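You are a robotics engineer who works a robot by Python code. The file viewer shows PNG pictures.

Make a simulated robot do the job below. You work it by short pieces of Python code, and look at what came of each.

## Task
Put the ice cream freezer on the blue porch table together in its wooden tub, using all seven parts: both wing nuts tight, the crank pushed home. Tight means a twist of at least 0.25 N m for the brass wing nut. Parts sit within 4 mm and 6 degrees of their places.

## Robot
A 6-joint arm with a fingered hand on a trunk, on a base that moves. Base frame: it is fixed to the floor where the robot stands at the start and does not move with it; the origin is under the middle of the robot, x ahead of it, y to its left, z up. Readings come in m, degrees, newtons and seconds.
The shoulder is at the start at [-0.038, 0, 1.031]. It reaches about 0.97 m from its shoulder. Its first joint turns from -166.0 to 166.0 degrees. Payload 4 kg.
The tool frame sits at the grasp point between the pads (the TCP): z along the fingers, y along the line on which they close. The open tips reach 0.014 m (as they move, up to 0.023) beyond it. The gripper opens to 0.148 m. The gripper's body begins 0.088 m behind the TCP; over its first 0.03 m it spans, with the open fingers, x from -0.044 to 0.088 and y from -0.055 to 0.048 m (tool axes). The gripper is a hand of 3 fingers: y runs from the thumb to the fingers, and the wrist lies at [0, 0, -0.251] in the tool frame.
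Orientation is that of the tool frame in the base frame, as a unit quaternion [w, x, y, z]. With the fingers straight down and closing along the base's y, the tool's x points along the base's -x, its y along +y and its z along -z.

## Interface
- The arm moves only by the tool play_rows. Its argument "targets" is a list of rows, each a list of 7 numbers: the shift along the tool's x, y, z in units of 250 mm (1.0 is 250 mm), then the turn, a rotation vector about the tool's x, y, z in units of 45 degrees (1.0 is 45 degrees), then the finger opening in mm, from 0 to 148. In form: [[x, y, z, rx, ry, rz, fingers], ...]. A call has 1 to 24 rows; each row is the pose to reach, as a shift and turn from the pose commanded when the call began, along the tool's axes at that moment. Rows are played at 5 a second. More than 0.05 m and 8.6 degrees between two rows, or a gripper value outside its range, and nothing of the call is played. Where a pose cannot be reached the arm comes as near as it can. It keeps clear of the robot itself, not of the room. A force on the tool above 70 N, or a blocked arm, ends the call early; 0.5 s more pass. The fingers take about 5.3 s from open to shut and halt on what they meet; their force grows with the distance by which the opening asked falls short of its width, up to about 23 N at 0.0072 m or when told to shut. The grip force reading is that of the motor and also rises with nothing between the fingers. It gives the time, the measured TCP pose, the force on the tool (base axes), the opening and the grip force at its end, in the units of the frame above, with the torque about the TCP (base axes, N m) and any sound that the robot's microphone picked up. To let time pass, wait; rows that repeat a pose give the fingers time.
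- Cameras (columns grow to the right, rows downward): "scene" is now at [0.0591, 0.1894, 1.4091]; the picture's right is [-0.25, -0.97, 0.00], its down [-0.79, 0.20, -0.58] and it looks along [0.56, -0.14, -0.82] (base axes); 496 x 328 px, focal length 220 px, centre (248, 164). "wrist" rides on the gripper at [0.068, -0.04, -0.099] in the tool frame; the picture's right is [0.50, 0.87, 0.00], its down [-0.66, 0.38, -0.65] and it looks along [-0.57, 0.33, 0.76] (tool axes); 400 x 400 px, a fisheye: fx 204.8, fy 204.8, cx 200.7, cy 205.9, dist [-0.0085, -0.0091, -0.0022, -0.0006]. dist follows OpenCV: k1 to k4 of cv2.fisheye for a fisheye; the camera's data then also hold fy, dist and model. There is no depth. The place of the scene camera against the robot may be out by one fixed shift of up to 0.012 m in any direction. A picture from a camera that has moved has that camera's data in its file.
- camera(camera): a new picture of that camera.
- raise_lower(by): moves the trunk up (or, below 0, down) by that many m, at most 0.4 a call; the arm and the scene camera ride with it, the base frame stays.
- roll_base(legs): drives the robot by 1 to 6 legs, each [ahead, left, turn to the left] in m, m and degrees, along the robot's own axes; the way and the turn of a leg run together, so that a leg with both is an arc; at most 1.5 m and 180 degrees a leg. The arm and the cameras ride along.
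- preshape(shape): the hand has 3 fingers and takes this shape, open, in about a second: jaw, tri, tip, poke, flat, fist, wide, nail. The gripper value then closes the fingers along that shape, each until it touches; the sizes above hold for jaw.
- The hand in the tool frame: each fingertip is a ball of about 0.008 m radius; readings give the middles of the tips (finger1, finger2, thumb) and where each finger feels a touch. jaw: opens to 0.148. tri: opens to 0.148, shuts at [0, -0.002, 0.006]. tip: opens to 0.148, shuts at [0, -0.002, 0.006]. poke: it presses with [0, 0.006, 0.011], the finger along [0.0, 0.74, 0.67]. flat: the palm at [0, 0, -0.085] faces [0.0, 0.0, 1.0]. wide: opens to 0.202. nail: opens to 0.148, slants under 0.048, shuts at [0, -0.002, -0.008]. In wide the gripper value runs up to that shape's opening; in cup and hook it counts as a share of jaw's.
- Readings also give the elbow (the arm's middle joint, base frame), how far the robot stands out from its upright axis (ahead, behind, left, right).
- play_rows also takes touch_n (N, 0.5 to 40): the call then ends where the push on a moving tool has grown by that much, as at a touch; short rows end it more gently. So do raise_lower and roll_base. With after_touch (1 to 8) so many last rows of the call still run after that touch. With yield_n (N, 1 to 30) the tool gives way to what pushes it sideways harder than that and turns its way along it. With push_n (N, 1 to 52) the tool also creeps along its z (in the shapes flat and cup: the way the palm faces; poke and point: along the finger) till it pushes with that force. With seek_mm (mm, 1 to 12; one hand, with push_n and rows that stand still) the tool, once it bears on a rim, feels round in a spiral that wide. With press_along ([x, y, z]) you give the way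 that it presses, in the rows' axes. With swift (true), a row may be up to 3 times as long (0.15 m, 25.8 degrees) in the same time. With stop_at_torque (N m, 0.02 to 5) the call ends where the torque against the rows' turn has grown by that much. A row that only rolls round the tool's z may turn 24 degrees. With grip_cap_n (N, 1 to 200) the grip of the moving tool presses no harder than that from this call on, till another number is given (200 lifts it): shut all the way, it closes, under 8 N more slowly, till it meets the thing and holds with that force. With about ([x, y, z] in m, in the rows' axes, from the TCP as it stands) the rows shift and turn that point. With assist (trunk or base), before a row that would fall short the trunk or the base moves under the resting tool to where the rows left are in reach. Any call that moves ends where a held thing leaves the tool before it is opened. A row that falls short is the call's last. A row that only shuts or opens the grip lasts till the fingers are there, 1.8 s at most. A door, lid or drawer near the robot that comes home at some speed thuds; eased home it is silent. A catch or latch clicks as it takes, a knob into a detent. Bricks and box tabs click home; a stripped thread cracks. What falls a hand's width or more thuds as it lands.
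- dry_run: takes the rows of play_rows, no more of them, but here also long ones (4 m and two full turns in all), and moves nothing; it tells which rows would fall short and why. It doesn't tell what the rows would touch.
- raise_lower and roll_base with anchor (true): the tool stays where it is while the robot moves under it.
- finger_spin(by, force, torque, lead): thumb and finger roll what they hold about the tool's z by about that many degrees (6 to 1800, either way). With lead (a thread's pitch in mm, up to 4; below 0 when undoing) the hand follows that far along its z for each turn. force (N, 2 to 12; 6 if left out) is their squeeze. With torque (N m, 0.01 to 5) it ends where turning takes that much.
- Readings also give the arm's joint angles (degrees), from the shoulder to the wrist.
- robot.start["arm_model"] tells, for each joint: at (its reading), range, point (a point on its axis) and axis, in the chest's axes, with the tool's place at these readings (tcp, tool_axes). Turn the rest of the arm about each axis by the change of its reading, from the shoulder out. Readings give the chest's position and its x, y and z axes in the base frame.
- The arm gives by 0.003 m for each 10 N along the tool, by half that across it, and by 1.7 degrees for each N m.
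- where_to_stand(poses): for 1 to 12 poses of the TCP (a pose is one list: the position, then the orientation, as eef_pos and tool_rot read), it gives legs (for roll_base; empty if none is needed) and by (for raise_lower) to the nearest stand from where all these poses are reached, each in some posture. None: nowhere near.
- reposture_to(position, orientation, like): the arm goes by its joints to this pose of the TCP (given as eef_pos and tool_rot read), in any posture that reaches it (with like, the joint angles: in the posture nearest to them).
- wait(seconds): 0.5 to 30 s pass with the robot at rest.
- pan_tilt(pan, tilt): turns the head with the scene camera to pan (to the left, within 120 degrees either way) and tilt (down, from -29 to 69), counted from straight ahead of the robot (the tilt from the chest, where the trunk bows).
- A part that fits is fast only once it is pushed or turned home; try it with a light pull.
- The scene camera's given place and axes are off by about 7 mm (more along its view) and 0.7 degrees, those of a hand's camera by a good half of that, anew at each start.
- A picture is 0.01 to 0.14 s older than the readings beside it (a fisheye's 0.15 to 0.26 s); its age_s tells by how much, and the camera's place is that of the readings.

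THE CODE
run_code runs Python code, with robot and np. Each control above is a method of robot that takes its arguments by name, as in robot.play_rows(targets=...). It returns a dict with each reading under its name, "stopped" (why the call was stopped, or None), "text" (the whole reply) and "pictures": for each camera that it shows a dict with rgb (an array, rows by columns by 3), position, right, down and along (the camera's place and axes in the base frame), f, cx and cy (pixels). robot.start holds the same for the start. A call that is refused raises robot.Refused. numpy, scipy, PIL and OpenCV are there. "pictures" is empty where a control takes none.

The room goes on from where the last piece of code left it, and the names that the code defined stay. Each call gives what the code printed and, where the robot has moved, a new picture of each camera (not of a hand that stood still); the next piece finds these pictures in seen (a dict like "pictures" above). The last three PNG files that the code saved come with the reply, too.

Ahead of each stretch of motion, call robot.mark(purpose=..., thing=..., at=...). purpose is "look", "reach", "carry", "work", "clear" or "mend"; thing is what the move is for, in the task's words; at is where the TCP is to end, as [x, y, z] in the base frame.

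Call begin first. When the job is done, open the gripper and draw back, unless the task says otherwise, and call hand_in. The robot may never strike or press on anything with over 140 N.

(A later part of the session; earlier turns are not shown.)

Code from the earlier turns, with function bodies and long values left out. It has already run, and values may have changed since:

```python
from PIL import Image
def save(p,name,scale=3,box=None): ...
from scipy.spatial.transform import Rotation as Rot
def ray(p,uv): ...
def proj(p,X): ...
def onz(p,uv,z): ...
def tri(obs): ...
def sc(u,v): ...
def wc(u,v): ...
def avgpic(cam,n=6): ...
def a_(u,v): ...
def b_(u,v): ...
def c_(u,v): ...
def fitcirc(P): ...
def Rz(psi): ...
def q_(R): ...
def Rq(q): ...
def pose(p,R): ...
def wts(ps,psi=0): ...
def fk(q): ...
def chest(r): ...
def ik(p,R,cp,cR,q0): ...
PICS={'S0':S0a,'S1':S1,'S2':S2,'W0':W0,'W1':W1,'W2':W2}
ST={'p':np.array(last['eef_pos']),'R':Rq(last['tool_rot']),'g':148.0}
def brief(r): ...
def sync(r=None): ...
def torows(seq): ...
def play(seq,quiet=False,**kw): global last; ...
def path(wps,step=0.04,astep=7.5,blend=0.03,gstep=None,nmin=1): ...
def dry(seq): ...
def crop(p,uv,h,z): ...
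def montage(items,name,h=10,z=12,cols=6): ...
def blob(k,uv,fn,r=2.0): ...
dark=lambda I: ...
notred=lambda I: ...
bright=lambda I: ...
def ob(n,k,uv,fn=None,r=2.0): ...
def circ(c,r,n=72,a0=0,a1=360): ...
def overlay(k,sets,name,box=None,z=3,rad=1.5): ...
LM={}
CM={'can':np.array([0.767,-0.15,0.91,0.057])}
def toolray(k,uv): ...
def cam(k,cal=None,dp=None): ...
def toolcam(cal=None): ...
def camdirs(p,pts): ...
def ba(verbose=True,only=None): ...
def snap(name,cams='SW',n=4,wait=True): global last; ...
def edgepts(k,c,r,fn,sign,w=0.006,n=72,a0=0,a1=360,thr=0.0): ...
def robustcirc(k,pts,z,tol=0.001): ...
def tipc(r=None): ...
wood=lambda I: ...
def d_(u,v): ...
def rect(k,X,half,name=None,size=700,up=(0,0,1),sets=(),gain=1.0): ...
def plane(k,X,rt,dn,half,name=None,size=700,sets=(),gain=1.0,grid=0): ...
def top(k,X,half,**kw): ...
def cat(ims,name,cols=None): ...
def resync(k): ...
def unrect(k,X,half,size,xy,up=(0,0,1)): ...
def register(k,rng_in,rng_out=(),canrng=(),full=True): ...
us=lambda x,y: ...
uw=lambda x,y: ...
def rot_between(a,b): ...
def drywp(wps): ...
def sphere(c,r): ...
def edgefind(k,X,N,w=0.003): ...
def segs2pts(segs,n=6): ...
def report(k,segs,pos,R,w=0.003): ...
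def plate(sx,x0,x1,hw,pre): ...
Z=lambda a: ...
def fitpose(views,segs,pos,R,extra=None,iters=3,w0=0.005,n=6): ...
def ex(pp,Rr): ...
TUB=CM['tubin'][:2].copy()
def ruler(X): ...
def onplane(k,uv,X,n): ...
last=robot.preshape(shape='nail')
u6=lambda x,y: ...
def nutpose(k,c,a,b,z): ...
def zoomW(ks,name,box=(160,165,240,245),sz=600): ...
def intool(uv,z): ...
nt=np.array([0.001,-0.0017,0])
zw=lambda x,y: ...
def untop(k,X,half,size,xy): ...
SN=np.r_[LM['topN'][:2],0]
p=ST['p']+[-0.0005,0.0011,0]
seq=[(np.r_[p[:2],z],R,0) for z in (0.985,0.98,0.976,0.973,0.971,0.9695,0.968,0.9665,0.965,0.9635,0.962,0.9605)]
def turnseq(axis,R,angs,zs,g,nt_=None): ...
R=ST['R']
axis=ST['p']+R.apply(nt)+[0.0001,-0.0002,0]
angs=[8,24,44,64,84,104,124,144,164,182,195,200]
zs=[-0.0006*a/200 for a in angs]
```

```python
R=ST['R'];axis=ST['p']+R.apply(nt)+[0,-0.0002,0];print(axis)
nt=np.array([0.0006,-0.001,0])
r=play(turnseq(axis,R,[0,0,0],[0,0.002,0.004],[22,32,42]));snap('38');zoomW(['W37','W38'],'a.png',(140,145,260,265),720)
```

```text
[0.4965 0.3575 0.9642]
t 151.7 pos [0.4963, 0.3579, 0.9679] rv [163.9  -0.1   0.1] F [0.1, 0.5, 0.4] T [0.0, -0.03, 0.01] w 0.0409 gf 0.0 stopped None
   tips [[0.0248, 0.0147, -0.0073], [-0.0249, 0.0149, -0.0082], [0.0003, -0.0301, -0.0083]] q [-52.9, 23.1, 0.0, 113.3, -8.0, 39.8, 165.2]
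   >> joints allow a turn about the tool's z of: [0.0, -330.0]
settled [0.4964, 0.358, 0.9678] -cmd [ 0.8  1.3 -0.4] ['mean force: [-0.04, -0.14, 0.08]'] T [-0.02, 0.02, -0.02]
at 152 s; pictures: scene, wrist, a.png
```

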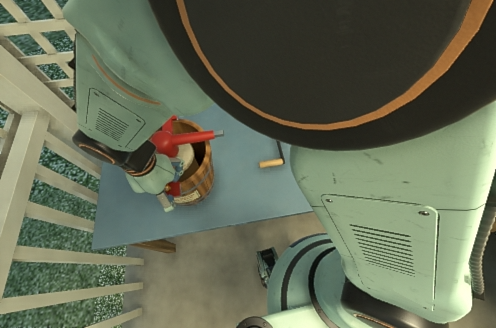

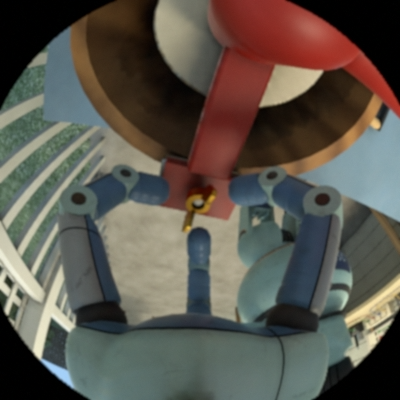

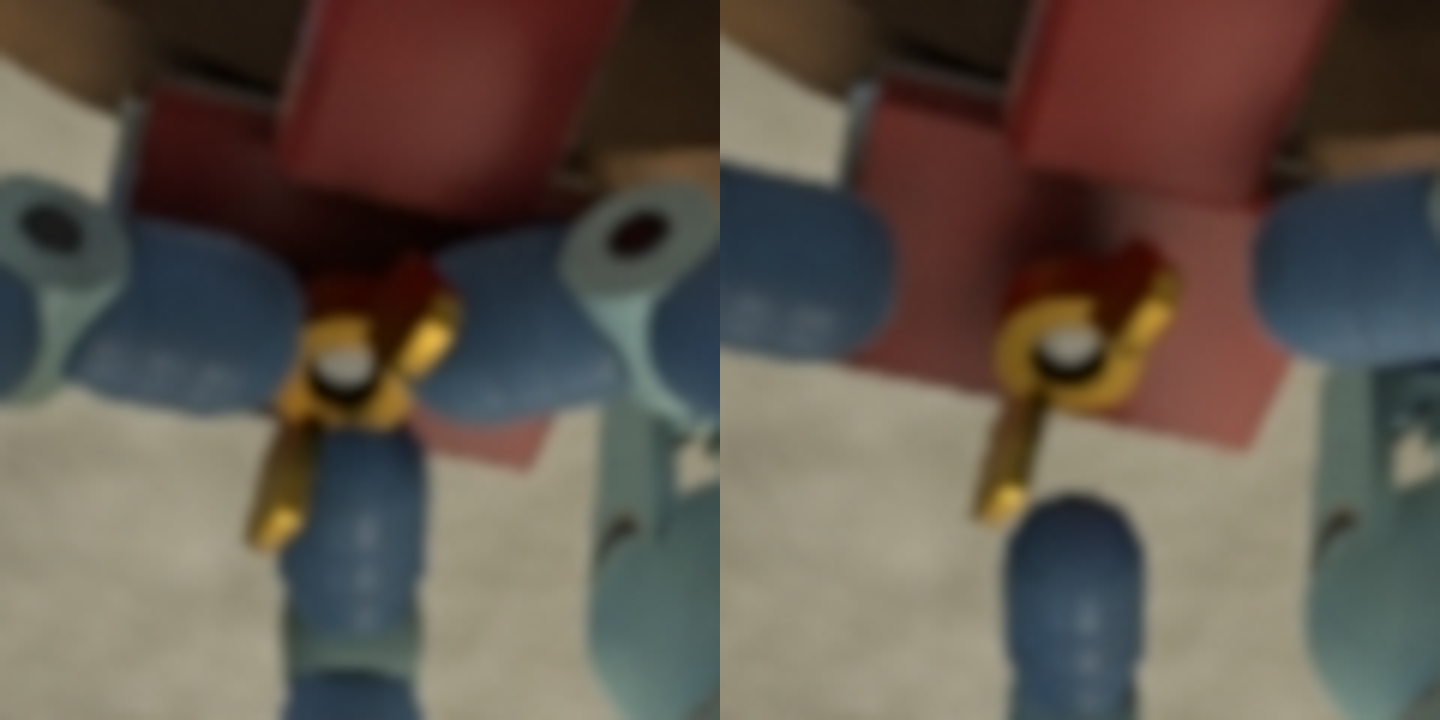

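```python
def ramp(total,step=23.5,soft=True):
    n=1
    while True:
        v=np.minimum(1,np.minimum(np.arange(1,n+1),np.arange(n,0,-1))/2.0)
        if v.sum()*step>=abs(total): break
        n+=1
    return list(np.cumsum(v)/v.sum()*total)
def back(total=300,opened=False,g=10,dz=0.0):
    global axis
    R=ST['R'];A=ramp(-total)
    seq=[] if opened else turnseq(axis,R,[0,0],[0.001,0.003],[28,41])+turnseq(axis,R,[0],[0.003],[42])
    seq+=turnseq(axis,R,A,[0.003]*len(A),42)
    axis=axis+[0,0,dz]
    seq+=turnseq(axis,R,[-total]*4,[0.002,0.001,0,0],[34,26,18,g])
    return play(seq)
def stroke(total=300,g=10,tq=0.14,dz=0.0,step=21):
    global axis
    A=ramp(total,step);r=play(turnseq(axis,ST['R'],A,[dz*a/total for a in A],g),stop_at_torque=tq)
    axis=axis+[0,0,dz]
    return r
r=back(opened=True);snap('39',wait=False)
r=stroke();snap('40');zoomW(['W39','W40'],'a.png',(140,145,260,265),720)
```

```text
t 156.7 pos [0.4947, 0.3585, 0.9646] rv [103.8   0.1   0.2] F [-0.3, 1.0, -0.6] T [-0.01, 0.01, -0.05] w 0.014 gf 4.4 stopped None
   tips [[0.0122, 0.0071, -0.008], [-0.012, 0.0063, -0.0077], [-0.0004, -0.0145, -0.0092]] q [-52.9, 23.6, 0.0, 113.2, -7.7, 39.4, -134.8]
   >> touch: [[0.0079, 0.0024, -0.0076], [-0.0061, 0.0063, -0.0081], [0.0035, -0.0102, -0.007]]
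   >> joints allow a turn about the tool's z of: [300.0, -30.0]
t 160.3 pos [0.4937, 0.3568, 0.9647] rv [163.8   0.1   0. ] F [-3.0, -1.8, -0.4] T [-0.01, -0.04, 0.04] w 0.0126 gf 5.4 stopped None
   tips [[0.0124, 0.0056, -0.0082], [-0.0107, 0.0066, -0.0079], [-0.0004, -0.0145, -0.0092]] q [-52.9, 23.6, 0.0, 113.3, -7.8, 39.5, 165.3]
   >> touch: [[0.009, 0.0016, -0.0066], [-0.0049, 0.0046, -0.0075], [0.0054, -0.0119, -0.0067]]
   >> joints allow a turn about the tool's z of: [0.0, -330.0]
settled [0.4938, 0.3567, 0.9647] -cmd [-1.8 -0.   0.5] ['mean force: [-3.37, -1.2, -0.3]', 'touch: [[0.009, 0.0031, -0.0073], [-0.0064, 0.0043, -0.0062], [0.0043, -0.0116, -0.0069]]'] T [0.0, -0.03, 0.03]
at 161 s; pictures: scene, wrist, a.png
```

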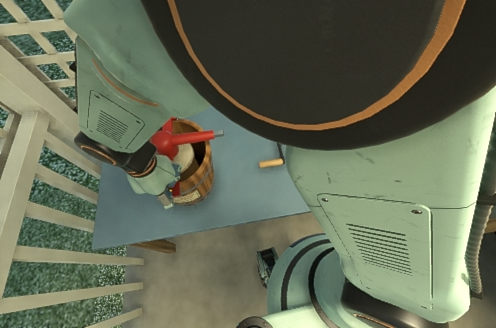

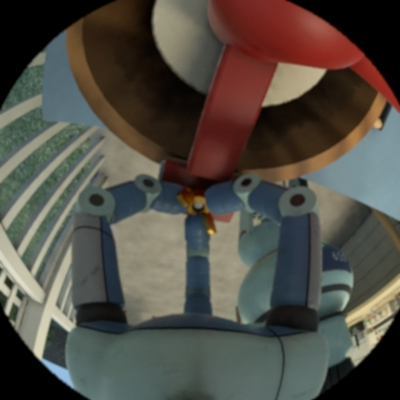

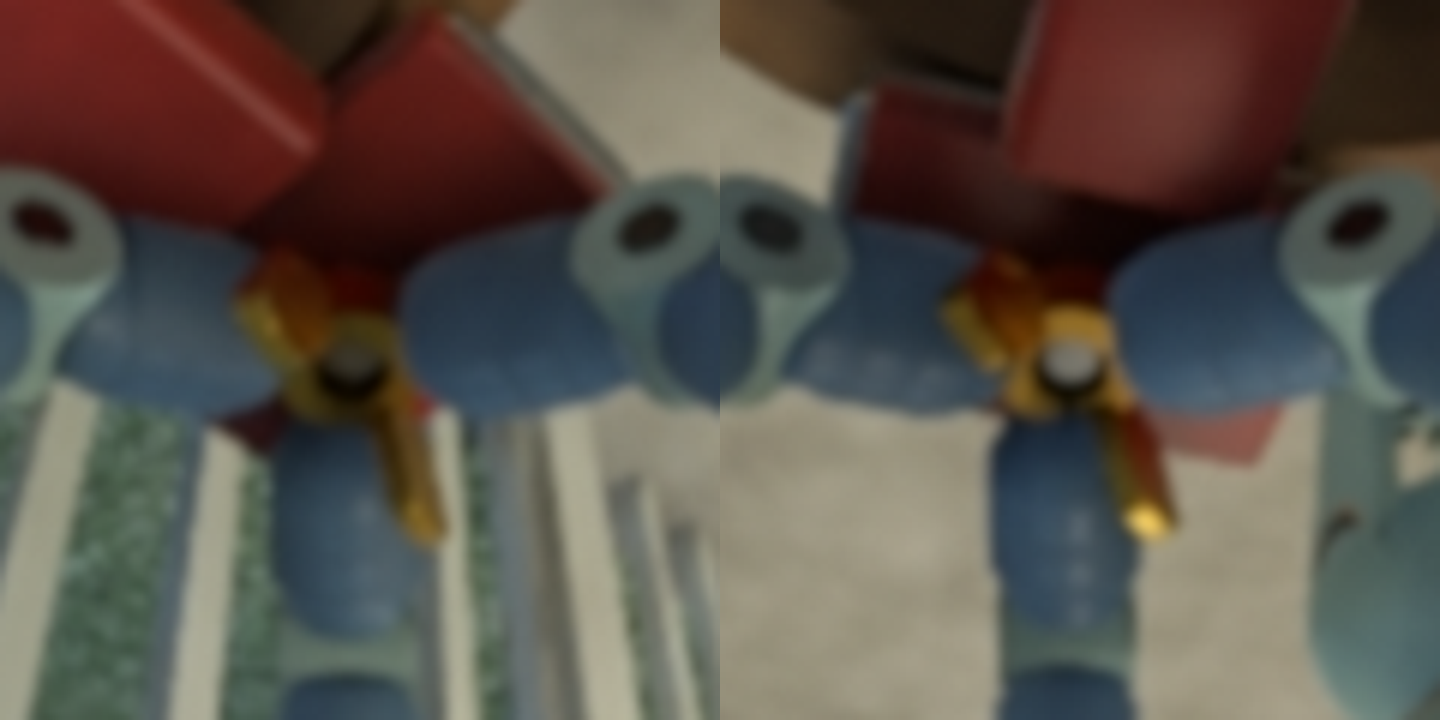

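```python
nt=np.array([0.001,-0.0012,0]);ks=[]
for i in range(2):
    r=back()
    if r['stopped']: break
    r=stroke();snap(f'41_{i}',wait=False);ks.append(f'W41_{i}')
    if r['stopped']: break
zoomW(ks,'a.png',(140,145,260,265),720)
```

```text
t 166.4 pos [0.4948, 0.3585, 0.9643] rv [104.    0.1  -0.1] F [3.2, -1.2, 0.8] T [0.01, 0.05, 0.01] w 0.0173 gf 4.5 stopped None
   tips [[0.0151, 0.0079, -0.0088], [-0.0117, 0.0061, -0.0101], [-0.0008, -0.0162, -0.009]] q [-53.0, 23.8, 0.0, 112.9, -8.0, 39.9, -134.7]
   >> touch: [[0.0095, 0.0098, -0.0066], [-0.0065, 0.0033, -0.0065], [-0.0054, -0.0119, -0.0058]]
   >> joints allow a turn about the tool's z of: [300.0, -30.0]
t 170.1 pos [0.4963, 0.3578, 0.9641] rv [163.4   0.2   0.3] F [3.9, 1.5, 0.7] T [-0.01, 0.01, 0.04] w 0.014 gf 4.6 stopped None
   tips [[0.0135, 0.0073, -0.0091], [-0.0114, 0.0071, -0.0092], [0.0003, -0.0138, -0.0082]] q [-52.7, 23.6, 0.0, 113.2, -7.6, 39.4, 165.1]
   >> touch: [[0.0078, 0.0098, -0.0047], [-0.0065, 0.0055, -0.0056], [-0.0048, -0.0087, -0.0045]]
   >> joints allow a turn about the tool's z of: [0.0, -330.0]
t 176.5 pos [0.4936, 0.3594, 0.9648] rv [103.6   0.2  -0. ] F [-0.7, -1.8, 1.5] T [-0.02, -0.02, 0.03] w 0.0166 gf 3.5 stopped None
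   tips [[0.012, 0.0069, -0.0092], [-0.0139, 0.0091, -0.0092], [0.0003, -0.0156, -0.0089]] q [-53.1, 23.8, 0.0, 113.0, -7.8, 39.8, -134.4]
   >> touch: [[0.0089, 0.0031, -0.0047], [-0.0141, 0.0022, -0.0087], [0.0017, -0.0099, -0.0054]]
   >> joints allow a turn about the tool's z of: [300.0, -30.0]
t 180.3 pos [0.4961, 0.3566, 0.9641] rv [163.6  -0.    0.3] F [0.0, -4.0, 0.7] T [0.0, -0.04, 0.04] w 0.0137 gf 5.3 stopped None
   tips [[0.0108, 0.006, -0.0082], [-0.0136, 0.0096, -0.0076], [-0.0003, -0.0139, -0.0092]] q [-52.8, 23.4, 0.0, 113.5, -7.9, 39.3, 165.5]
   >> touch: [[0.0073, 0.004, -0.0028], [-0.0125, 0.0016, -0.0063], [-0.0012, -0.0092, -0.003]]
   >> joints allow a turn about the tool's z of: [0.0, -330.0]
at 180 s; pictures: scene, wrist, a.png
```

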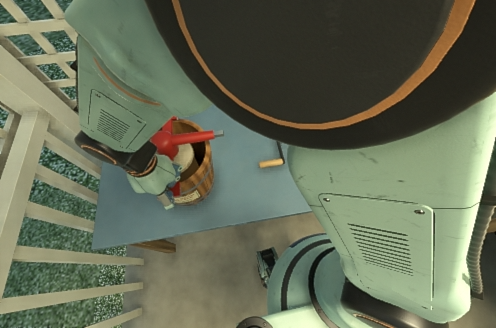

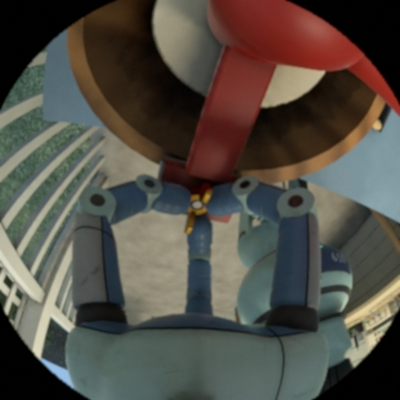

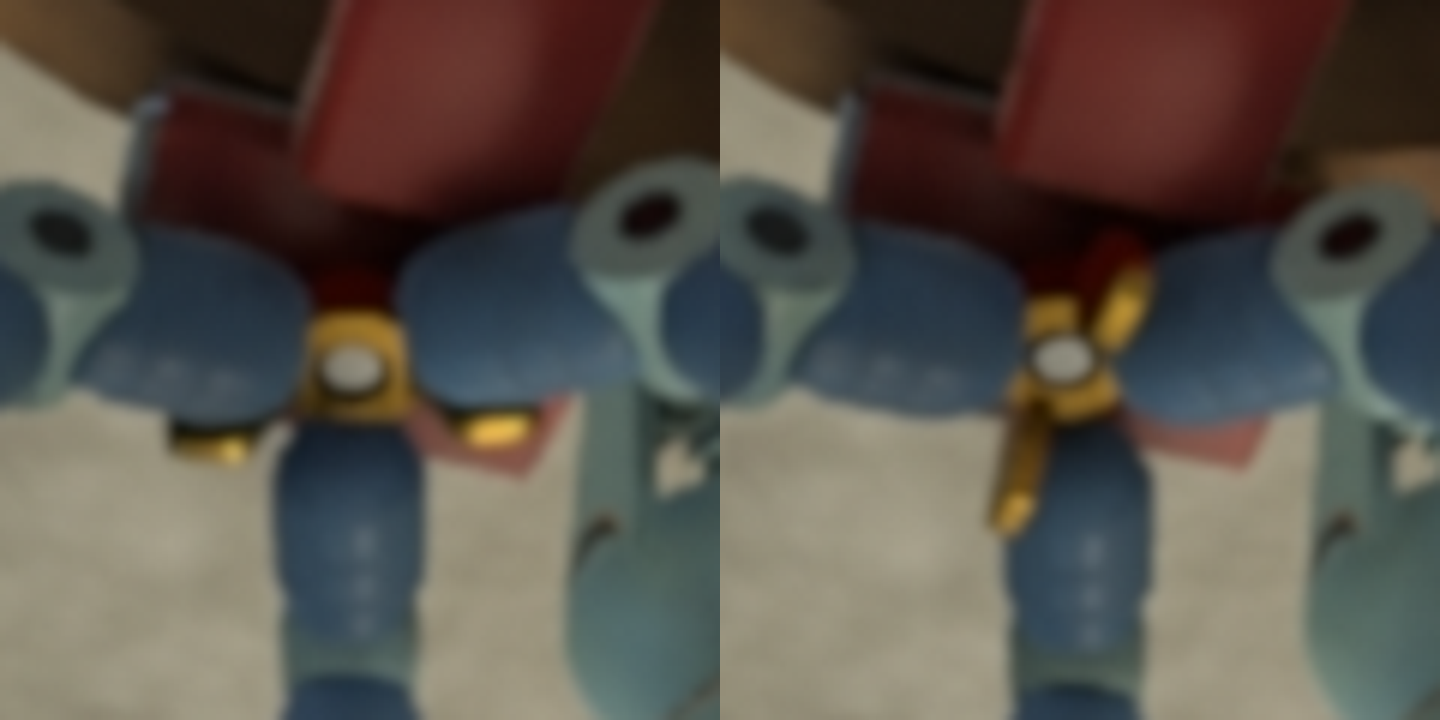

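```python
r=back(306,g=11,dz=-0.0003)
r=stroke(300,g=11,tq=0.1,step=13.5);snap('42');zoomW(['W41_1','W42'],'a.png',(140,145,260,265),720)
```

```text
t 186.3 pos [0.4933, 0.3585, 0.9641] rv [110.   -0.1   0.1] F [1.0, 1.0, 0.4] T [0.0, -0.02, 0.02] w 0.0157 gf 5.3 stopped None
   tips [[0.0111, 0.0067, -0.0091], [-0.0131, 0.0063, -0.0104], [0.0001, -0.0149, -0.0094]] q [-53.0, 23.7, 0.0, 113.2, -8.0, 39.5, -140.5]
   >> touch: [[0.0096, 0.0034, -0.0044], [-0.0052, 0.0092, -0.0081], [0.0042, -0.0112, -0.004]]
   >> joints allow a turn about the tool's z of: [310.0, -30.0]
t 191.5 pos [0.4924, 0.3573, 0.9642] rv [169.8  -0.2  -0. ] F [-3.3, -0.2, 1.1] T [-0.04, -0.03, 0.05] w 0.014 gf 4.6 stopped None
   tips [[0.0117, 0.0087, -0.0076], [-0.0113, 0.0067, -0.01], [0.0001, -0.0154, -0.0075]] q [-53.0, 23.6, 0.0, 113.4, -8.2, 39.3, 159.7]
   >> touch: [[0.0088, 0.0032, -0.0035], [-0.0045, 0.0072, -0.008], [0.0046, -0.0094, -0.0038]]
   >> joints allow a turn about the tool's z of: [10.0, -330.0]
settled [0.4924, 0.3573, 0.9642] -cmd [-2.9  0.8  0.3] ['mean force: [-2.92, 0.52, -0.2]', 'touch: [[0.0085, 0.0032, -0.0037], [-0.0037, 0.0083, -0.0071], [0.0051, -0.0098, -0.0042]]'] T [-0.02, 0.0, 0.04]
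at 192 s; pictures: scene, wrist, a.png
```

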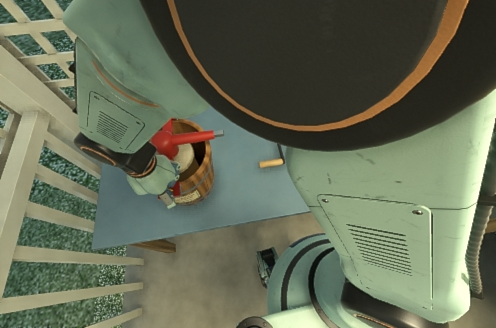

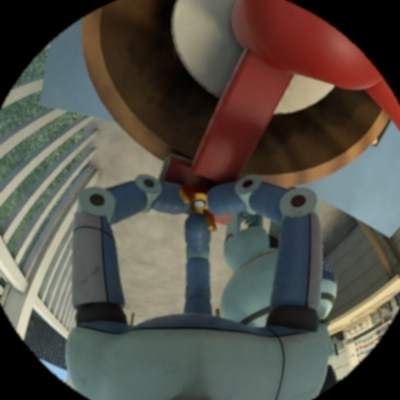

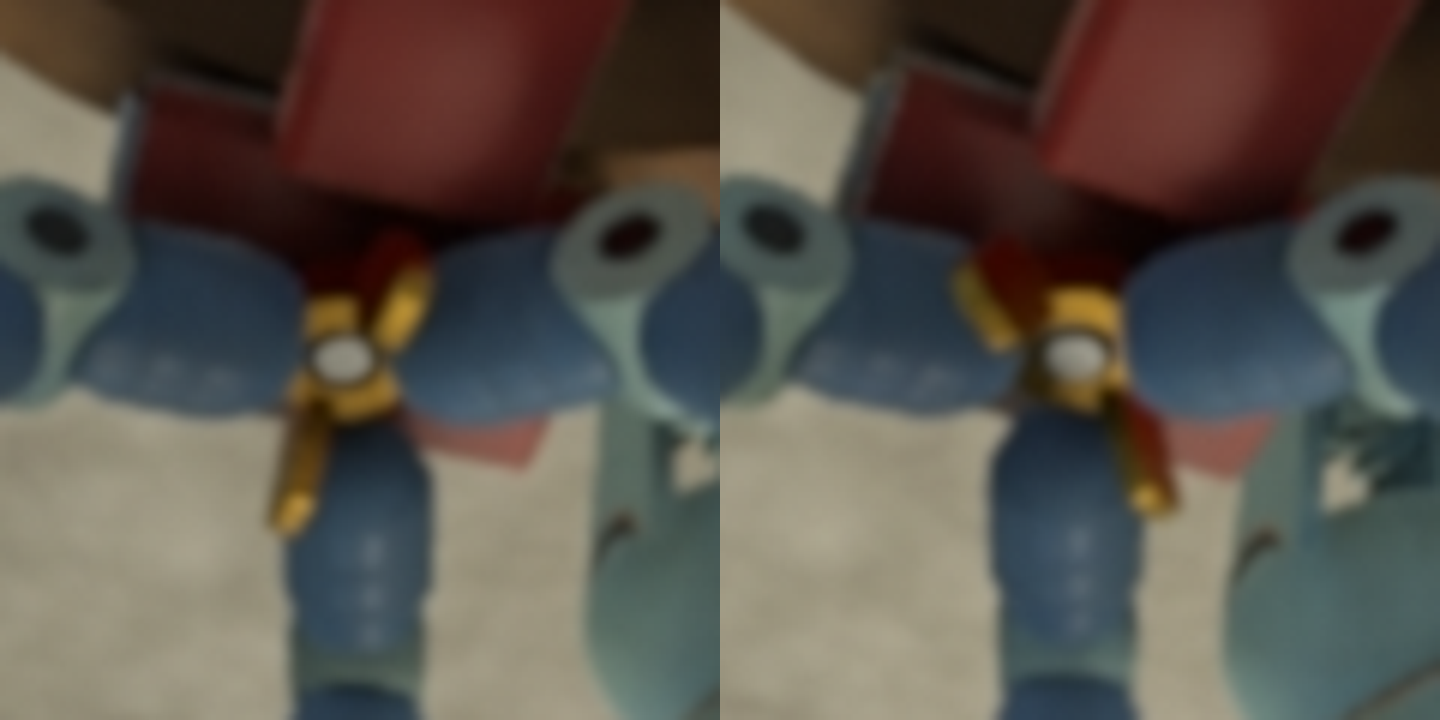

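```python
r=back(300,g=11)
r=stroke(300,g=11,tq=0.1,step=13.5);snap('43');zoomW(['W42','W43'],'a.png',(140,145,260,265),720)
```

```text
t 197.3 pos [0.4924, 0.3574, 0.9647] rv [109.8   0.2  -0. ] F [2.3, -3.6, 1.2] T [0.0, -0.02, 0.03] w 0.0228 gf 5.3 stopped None
   tips [[0.0177, 0.0081, -0.0091], [-0.0138, 0.0079, -0.0096], [0.0002, -0.0188, -0.01]] q [-53.0, 23.7, 0.0, 113.2, -7.9, 39.7, -140.4]
   >> touch: [[0.0108, 0.0104, -0.0067], -, [-0.0063, -0.0136, -0.0074]]
   >> joints allow a turn about the tool's z of: [310.0, -30.0]
t 199.6 pos [0.4936, 0.3568, 0.9658] rv [15.4  0.1 -0. ] F [-2.4, -4.0, 1.8] T [0.06, -0.11, 0.12] w 0.0108 gf 5.0 stopped stopped in row 9: the torque grew by the amount asked; the commanded pose is now the measured one
   tips [[0.0148, 0.0012, -0.0078], [-0.0104, 0.0074, -0.0099], [-0.0003, -0.012, -0.0083]] q [-53.0, 23.5, 0.0, 113.4, -7.9, 39.6, -46.3]
   >> touch: [[0.0166, 0.0074, -0.0099], [-0.0072, 0.0043, -0.0021], [-0.0048, -0.007, -0.0024]]
   >> joints allow a turn about the tool's z of: [220.0, -120.0]
   >> stopped in row 9: the torque grew by the amount asked; the commanded pose is now the measured one
settled [0.4935, 0.3568, 0.9659] -cmd [-0.1  0.   0.1] ['mean force: [-2.81, -4.42, 2.37]', 'touch: [[0.0159, 0.0066, -0.0088], [-0.0072, 0.0041, -0.0025], -]'] T [0.09, -0.08, 0.19]
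at 200 s; pictures: scene, wrist, a.png
```

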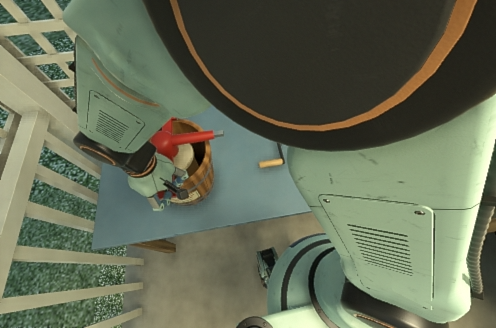

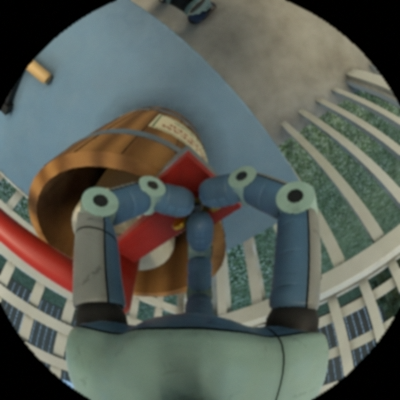

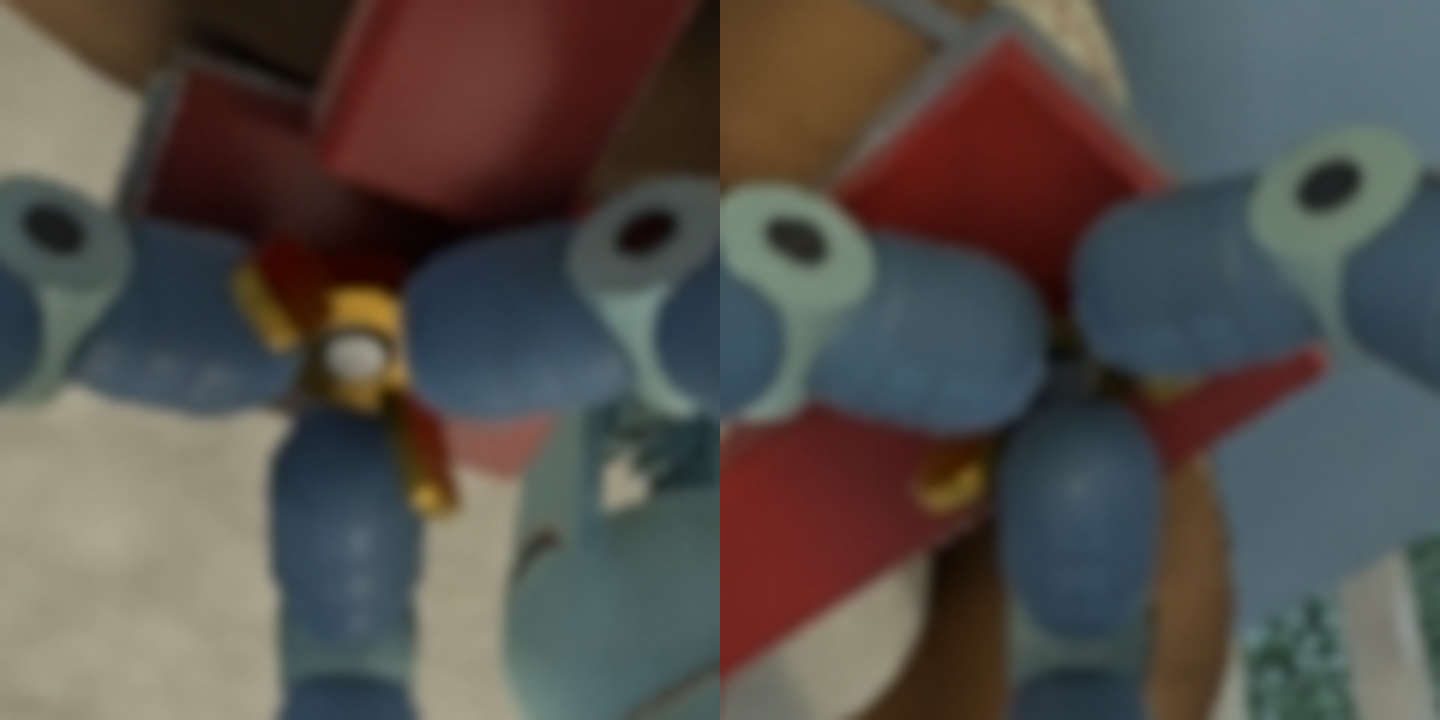

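```python
z6=lambda x,y:(140+x/6,145+y/6)
for k,c,a,b in [('W41_1',z6(342,358),z6(397,295),z6(293,510)),('W42',z6(357,356),z6(255,295),z6(430,498)),('W43',z6(348,375),None,z6(232,490))]:
    zt_=-(0.968-PICS[k]['tcp'][2]);C=intool(c,zt_);B=intool(b,zt_-0.01);v=B-C
    print(k,C,B,np.degrees(np.arctan2(v[1],v[0])),np.linalg.norm(v[:2]), intool(a,zt_-0.01) if a else '', PICS[k]['R'].inv().apply(LM['topN']-PICS[k]['tcp']))
print(last['text'])
cat([top('W43',SN+[0,0,0.9595],0.04,grid=0.005),top('S43',SN+[0,0,0.9595],0.04,grid=0.005)],'a.png')
```

```text
W41_1 [-0.0006 -0.0013 -0.0039] [-0.0152  0.0009 -0.0139] 171.66898329010803 0.01475530445101005 [ 0.0163 -0.0046 -0.0139] [-0.001  -0.0016 -0.0035]
W42 [ 0.0004  0.     -0.0038] [-0.0059  0.013  -0.0138] 116.03378811362175 0.014468137439830654 [ 0.0095 -0.0162 -0.0138] [ 0.003  -0.0016 -0.0034]
W43 [-0.0038  0.0013 -0.0021] [-0.0175 -0.0057 -0.0121] -153.09191734858007 0.01543179692689234  [-0.0024  0.0009 -0.0017]
t: 200.1
eef_pos: [0.4935, 0.3568, 0.9659]
tool_rot: [-0.001, -0.134, 0.991, 0.0]
wrist_force: [-3.3, -4.9, 2.5]
mean force: [-2.81, -4.42, 2.37]
ft_torque: [0.09, -0.08, 0.19]
grip_width: 0.0108
grip_force: 1.2
shape: nail
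fingertips: [[0.0148, 0.0012, -0.0078], [-0.0104, 0.0074, -0.0099], [-0.0003, -0.012, -0.0083]]
touch: [[0.0159, 0.0066, -0.0088], [-0.0072, 0.0041, -0.0025], -]
joint angles: [-53.0, 23.5, 0.0, 113.4, -7.9, 39.7, -46.3]
elbow: [0.3614, 0.1446, 1.4549]
trunk travel left (down, up): [-0.292, 0.025]
robot x, y, heading: [0.2346, -0.002, 0.1]
stands out: [0.317, 0.264, 0.417, 0.26]
chest position: [0.1859, -0.0025, 1.1476]
chest axes: [[0.9939, 0.0049, -0.1104], [-0.0049, 1.0, 0.0006], [0.1104, -0.0001, 0.9939]]
head pan, tilt: [-12.0, 64.0]
at 200 s; pictures: a.png
```

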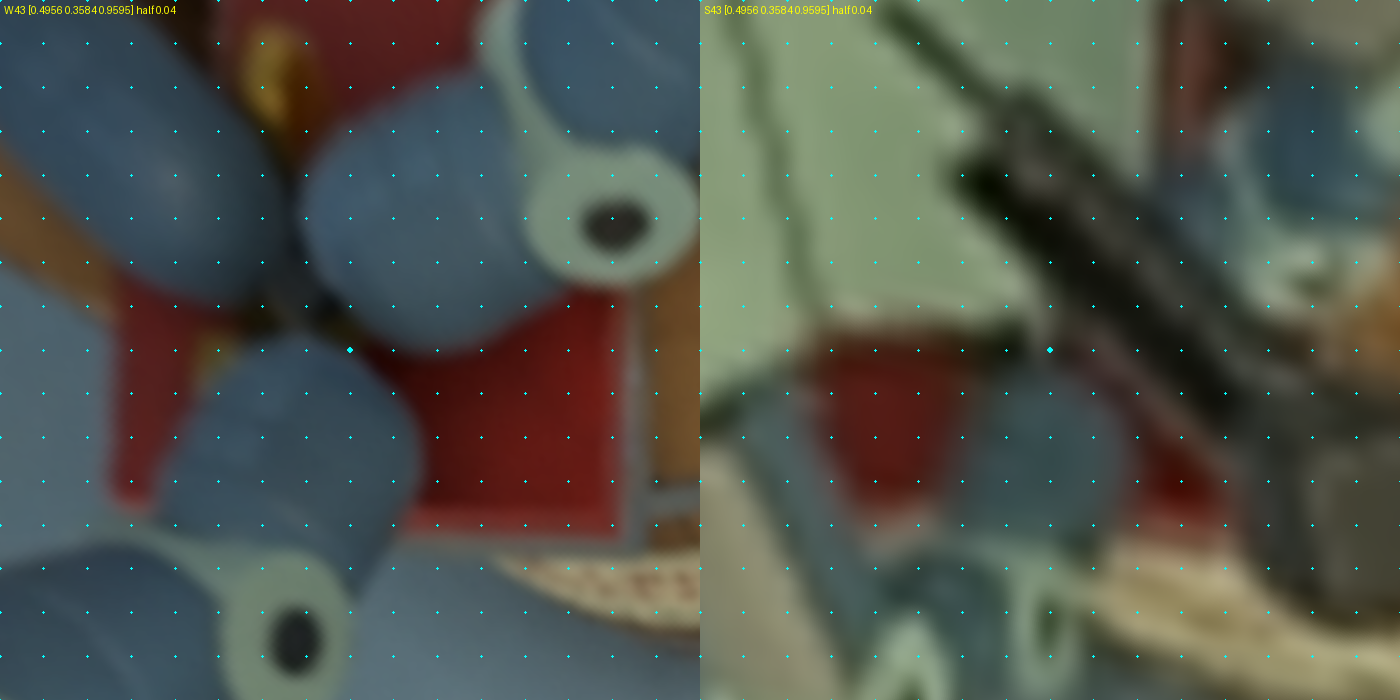

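```python
def torque_mean(n=3):
    global last
    Ts=[];Fs=[]
    for _ in range(n):
        last=robot.wait(seconds=0.5);Ts.append(last['ft_torque']);Fs.append(last['mean force'])
    return np.mean(Ts,0),np.mean(Fs,0),np.array(Ts)[:,2]
R=ST['R'];a=np.radians(24);u=np.array([np.cos(a),np.sin(a),0]);v=np.array([-np.sin(a),np.cos(a),0])
c_t=np.array([-0.003,0.001,0]);axis=ST['p']+R.apply(c_t)+[0,0,-0.001]
c2=c_t+0.004*u+0.0012*v
seq=turnseq(axis,R,[0],[0.0007],15,(c_t+c2)/2)+turnseq(axis,R,[0,2,5,8,11,14],[0]*6,15,c2)
r=play(seq,grip_cap_n=200,stop_at_torque=0.18);snap('44');zoomW(['W43','W44'],'a.png',(140,145,260,265),720)
```

```text
t 202.0 pos [0.4931, 0.3532, 0.9647] rv [ 2.2 -0.2 -0.1] F [-10.9, -6.6, 6.9] T [0.12, -0.19, 0.34] w 0.0148 gf 0.0 stopped None
   tips [[0.0154, 0.0037, -0.0073], [-0.0111, 0.0105, -0.0101], [-0.0001, -0.0145, -0.0078]] q [-52.8, 23.4, 0.0, 113.7, -8.2, 39.5, -32.8]
   >> touch: [[0.0165, 0.0072, -0.0087], [-0.0088, 0.0039, -0.001], -]
   >> joints allow a turn about the tool's z of: [200.0, -140.0]
settled [0.4928, 0.3534, 0.9656] -cmd [-3.7 -1.4  0.8] ['mean force: [-13.19, -6.47, 6.63]', 'touch: [[0.0139, 0.0119, -0.0076], [-0.009, 0.0042, -0.002], -]'] T [0.11, -0.23, 0.42]
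at 203 s; pictures: scene, wrist, a.png
```

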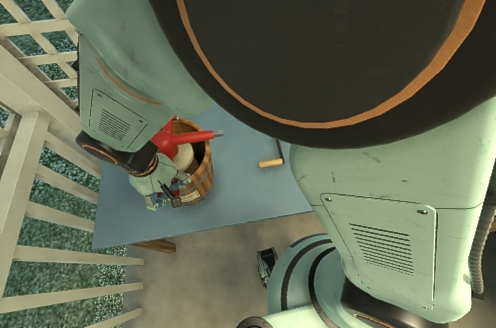

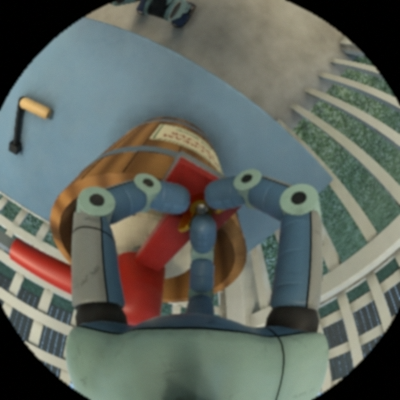

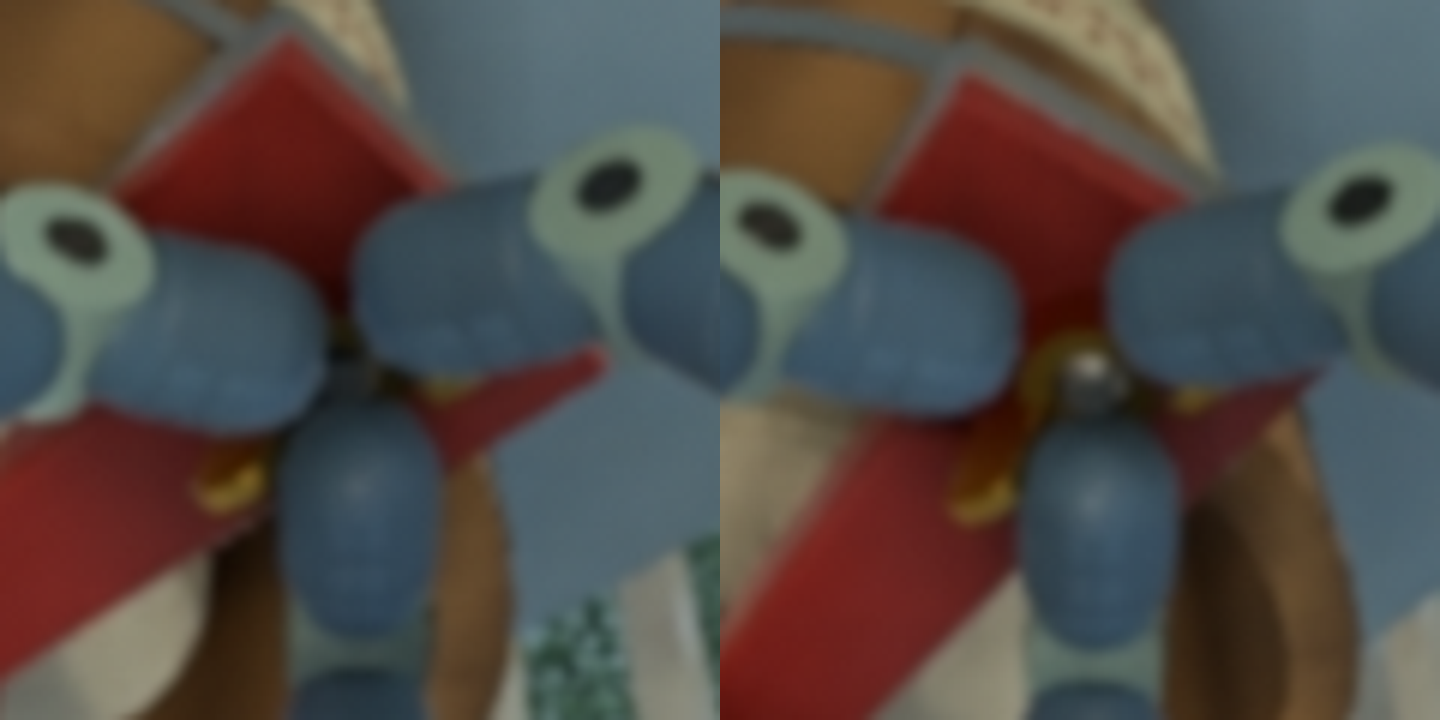

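```python
T_,F_,all_=torque_mean(3);brief(last)
c=intool(z6(371,383),-0.0025);cw=Rq(last['tool_rot']).apply(c*[1,1,0]);print(c,T_,F_,all_,'about nut',T_[2]-np.cross(cw,F_)[2])
d=np.abs(PICS['S44']['rgb'].astype(int)-PICS['S26']['rgb']).mean(2)
save(np.clip(d*5,0,255).astype(np.uint8),'a.png',6,(110,90,250,220))
```

```text
t 204.3 pos [0.4918, 0.3539, 0.9666] rv [ 2.2 -0.1  0.1] F [-17.1, -3.9, 8.7] T [0.12, -0.37, 0.48] w 0.0147 gf 0.2 stopped None
   tips [[0.0129, 0.0073, -0.008], [-0.0122, 0.0085, -0.0092], [-0.0001, -0.0145, -0.0078]] q [-52.8, 23.1, 0.0, 113.9, -8.0, 39.3, -32.9]
   >> mean force: [-15.92, -4.42, 8.78]
   >> touch: [[0.0122, 0.0123, -0.0081], [-0.0098, 0.0043, -0.0008], -]
[-0.0032  0.0039 -0.0025] [ 0.1267 -0.33    0.48  ] [-15.1133  -5.63     8.1   ] [0.46 0.5  0.48] about nut 0.43601609867419555
at 204 s; pictures: scene, wrist, a.png
```

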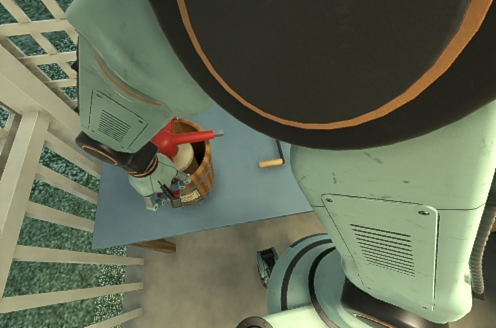

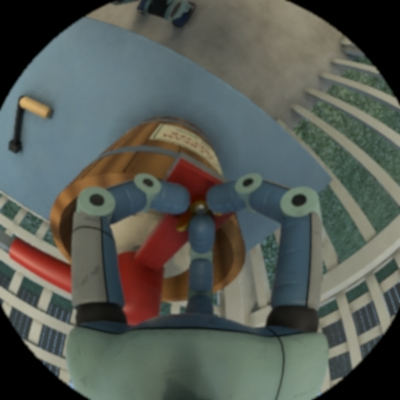

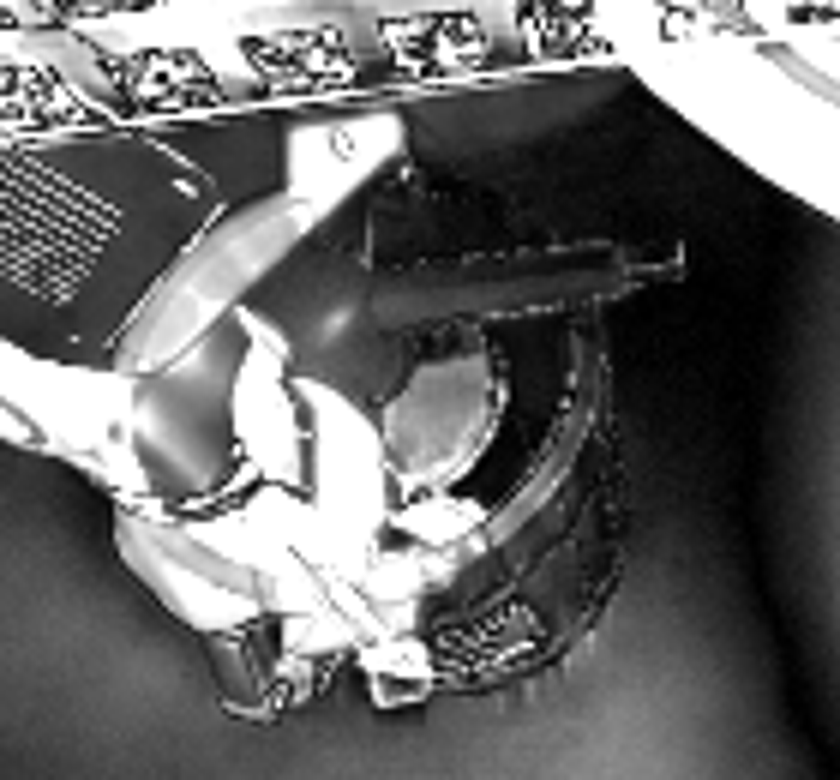

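```python
robot.mark(purpose='clear',thing='wing nut',at=[0.495,0.35,1.0])
R=ST['R'];p=ST['p']
seq=[(p+[-0.001,0,0.001],R*Rot.from_rotvec([0,0,-3],degrees=True),22),(p+[-0.001,0.001,0.003],R*Rot.from_rotvec([0,0,-6],degrees=True),30)]
R2=seq[-1][1]
seq+=[(seq[-1][0],R2,38),(p+[-0.001,0.001,0.012],R2,38),(p+[-0.001,0.0,0.028],R2,38)]
r=play(seq);snap('45')
zoomW(['W45'],'a.png',(140,125,260,245),840)
cat([top('W31',(0.81,-0.378,z),0.05,size=600,grid=0.01) for z in (0.7355,0.7465)],'b.png')
print('socket top',tri([(cam('W26'),wc(217,417)),(cam('W31'),(45.7,164.7)),(cam('S20'),(351.5,101.5))]))
```

```text
t 206.0 pos [0.4957, 0.3557, 0.9915] rv [ 7.1 -0.1  0. ] F [-0.4, -0.8, 0.1] T [0.01, 0.0, -0.04] w 0.0382 gf 0.0 stopped None
   tips [[0.0228, 0.0134, -0.0077], [-0.0255, 0.0128, -0.0082], [0.0009, -0.0272, -0.0081]] q [-52.9, 20.7, 0.0, 112.3, -7.5, 43.3, -38.6]
   >> joints allow a turn about the tool's z of: [210.0, -130.0]
settled [0.4956, 0.3555, 0.9913] -cmd [ 0.1  0.7 -1.5] ['mean force: [-0.44, 0.07, -0.37]'] T [-0.01, 0.04, 0.02]
socket top (array([ 0.8294, -0.3797,  0.7529]), [array([ 0.1, -0.3]), array([-2. ,  0.7]), array([-0.3,  0.2])])
at 206 s; pictures: scene, wrist, a.png, b.png
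```

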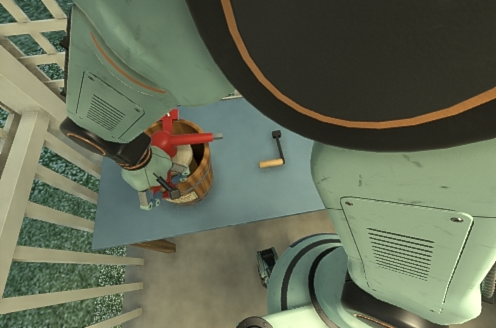

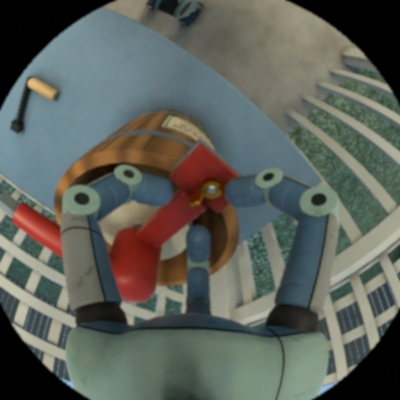

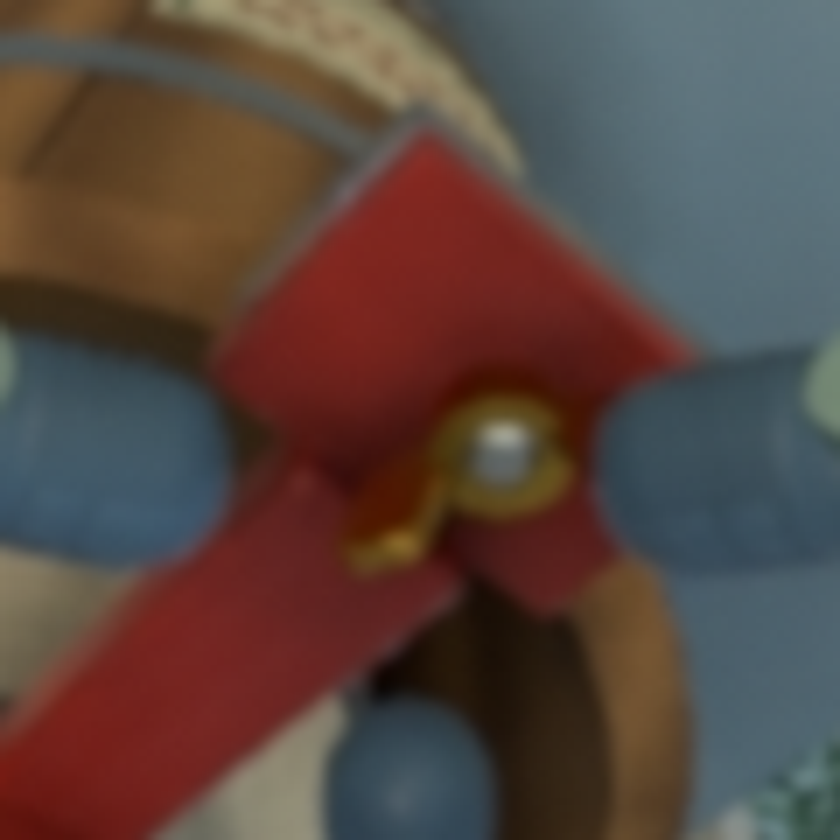

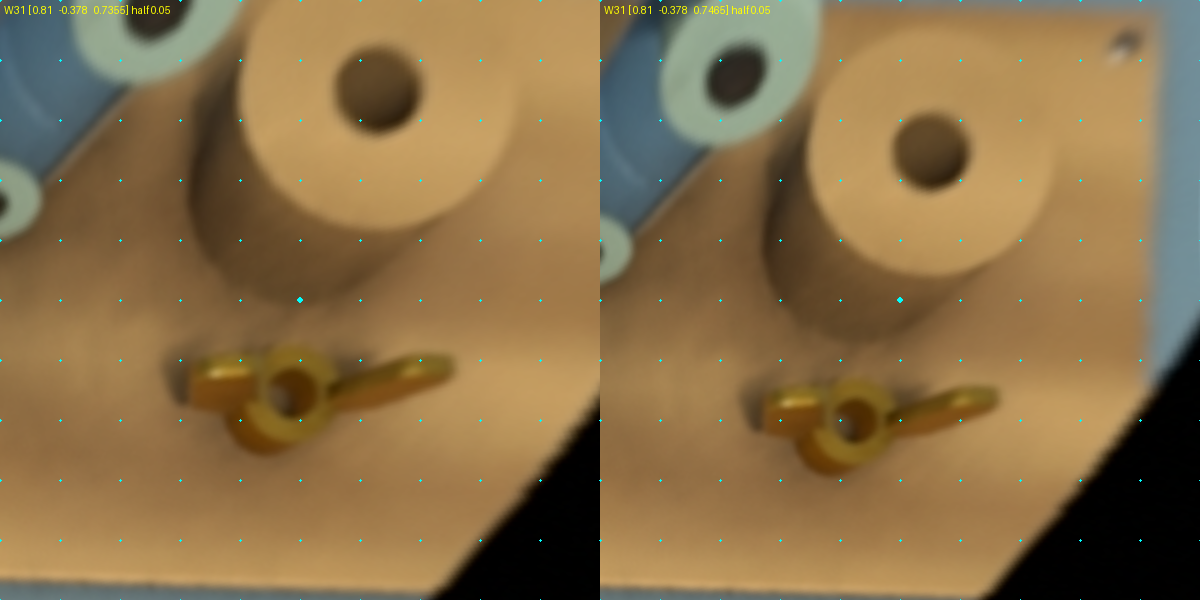

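```python
cat([Image.fromarray(PICS[k]['rgb']).crop((120,95,235,215)).resize((690,720),Image.BICUBIC) for k in ['S44','S45']],'a.png')
overlay('W45',[circ(CM['tubin'][:3],0.1043),circ(CM['tubin'][:3],0.1175),np.array([LM[n] for n in ['topN','topF','hub']]),circ((*TUB,0.721),0.098)],'b.png')
print(PICS['S44']['position'],PICS['S45']['position'],PICS['S44']['along'],PICS['S45']['along'])
```

```text
[0.271  0.1919 1.51  ] [0.2736 0.1935 1.5097] [ 0.431  -0.0881 -0.898 ] [ 0.4295 -0.0891 -0.8987]
at 206 s; pictures: a.png, b.png
```

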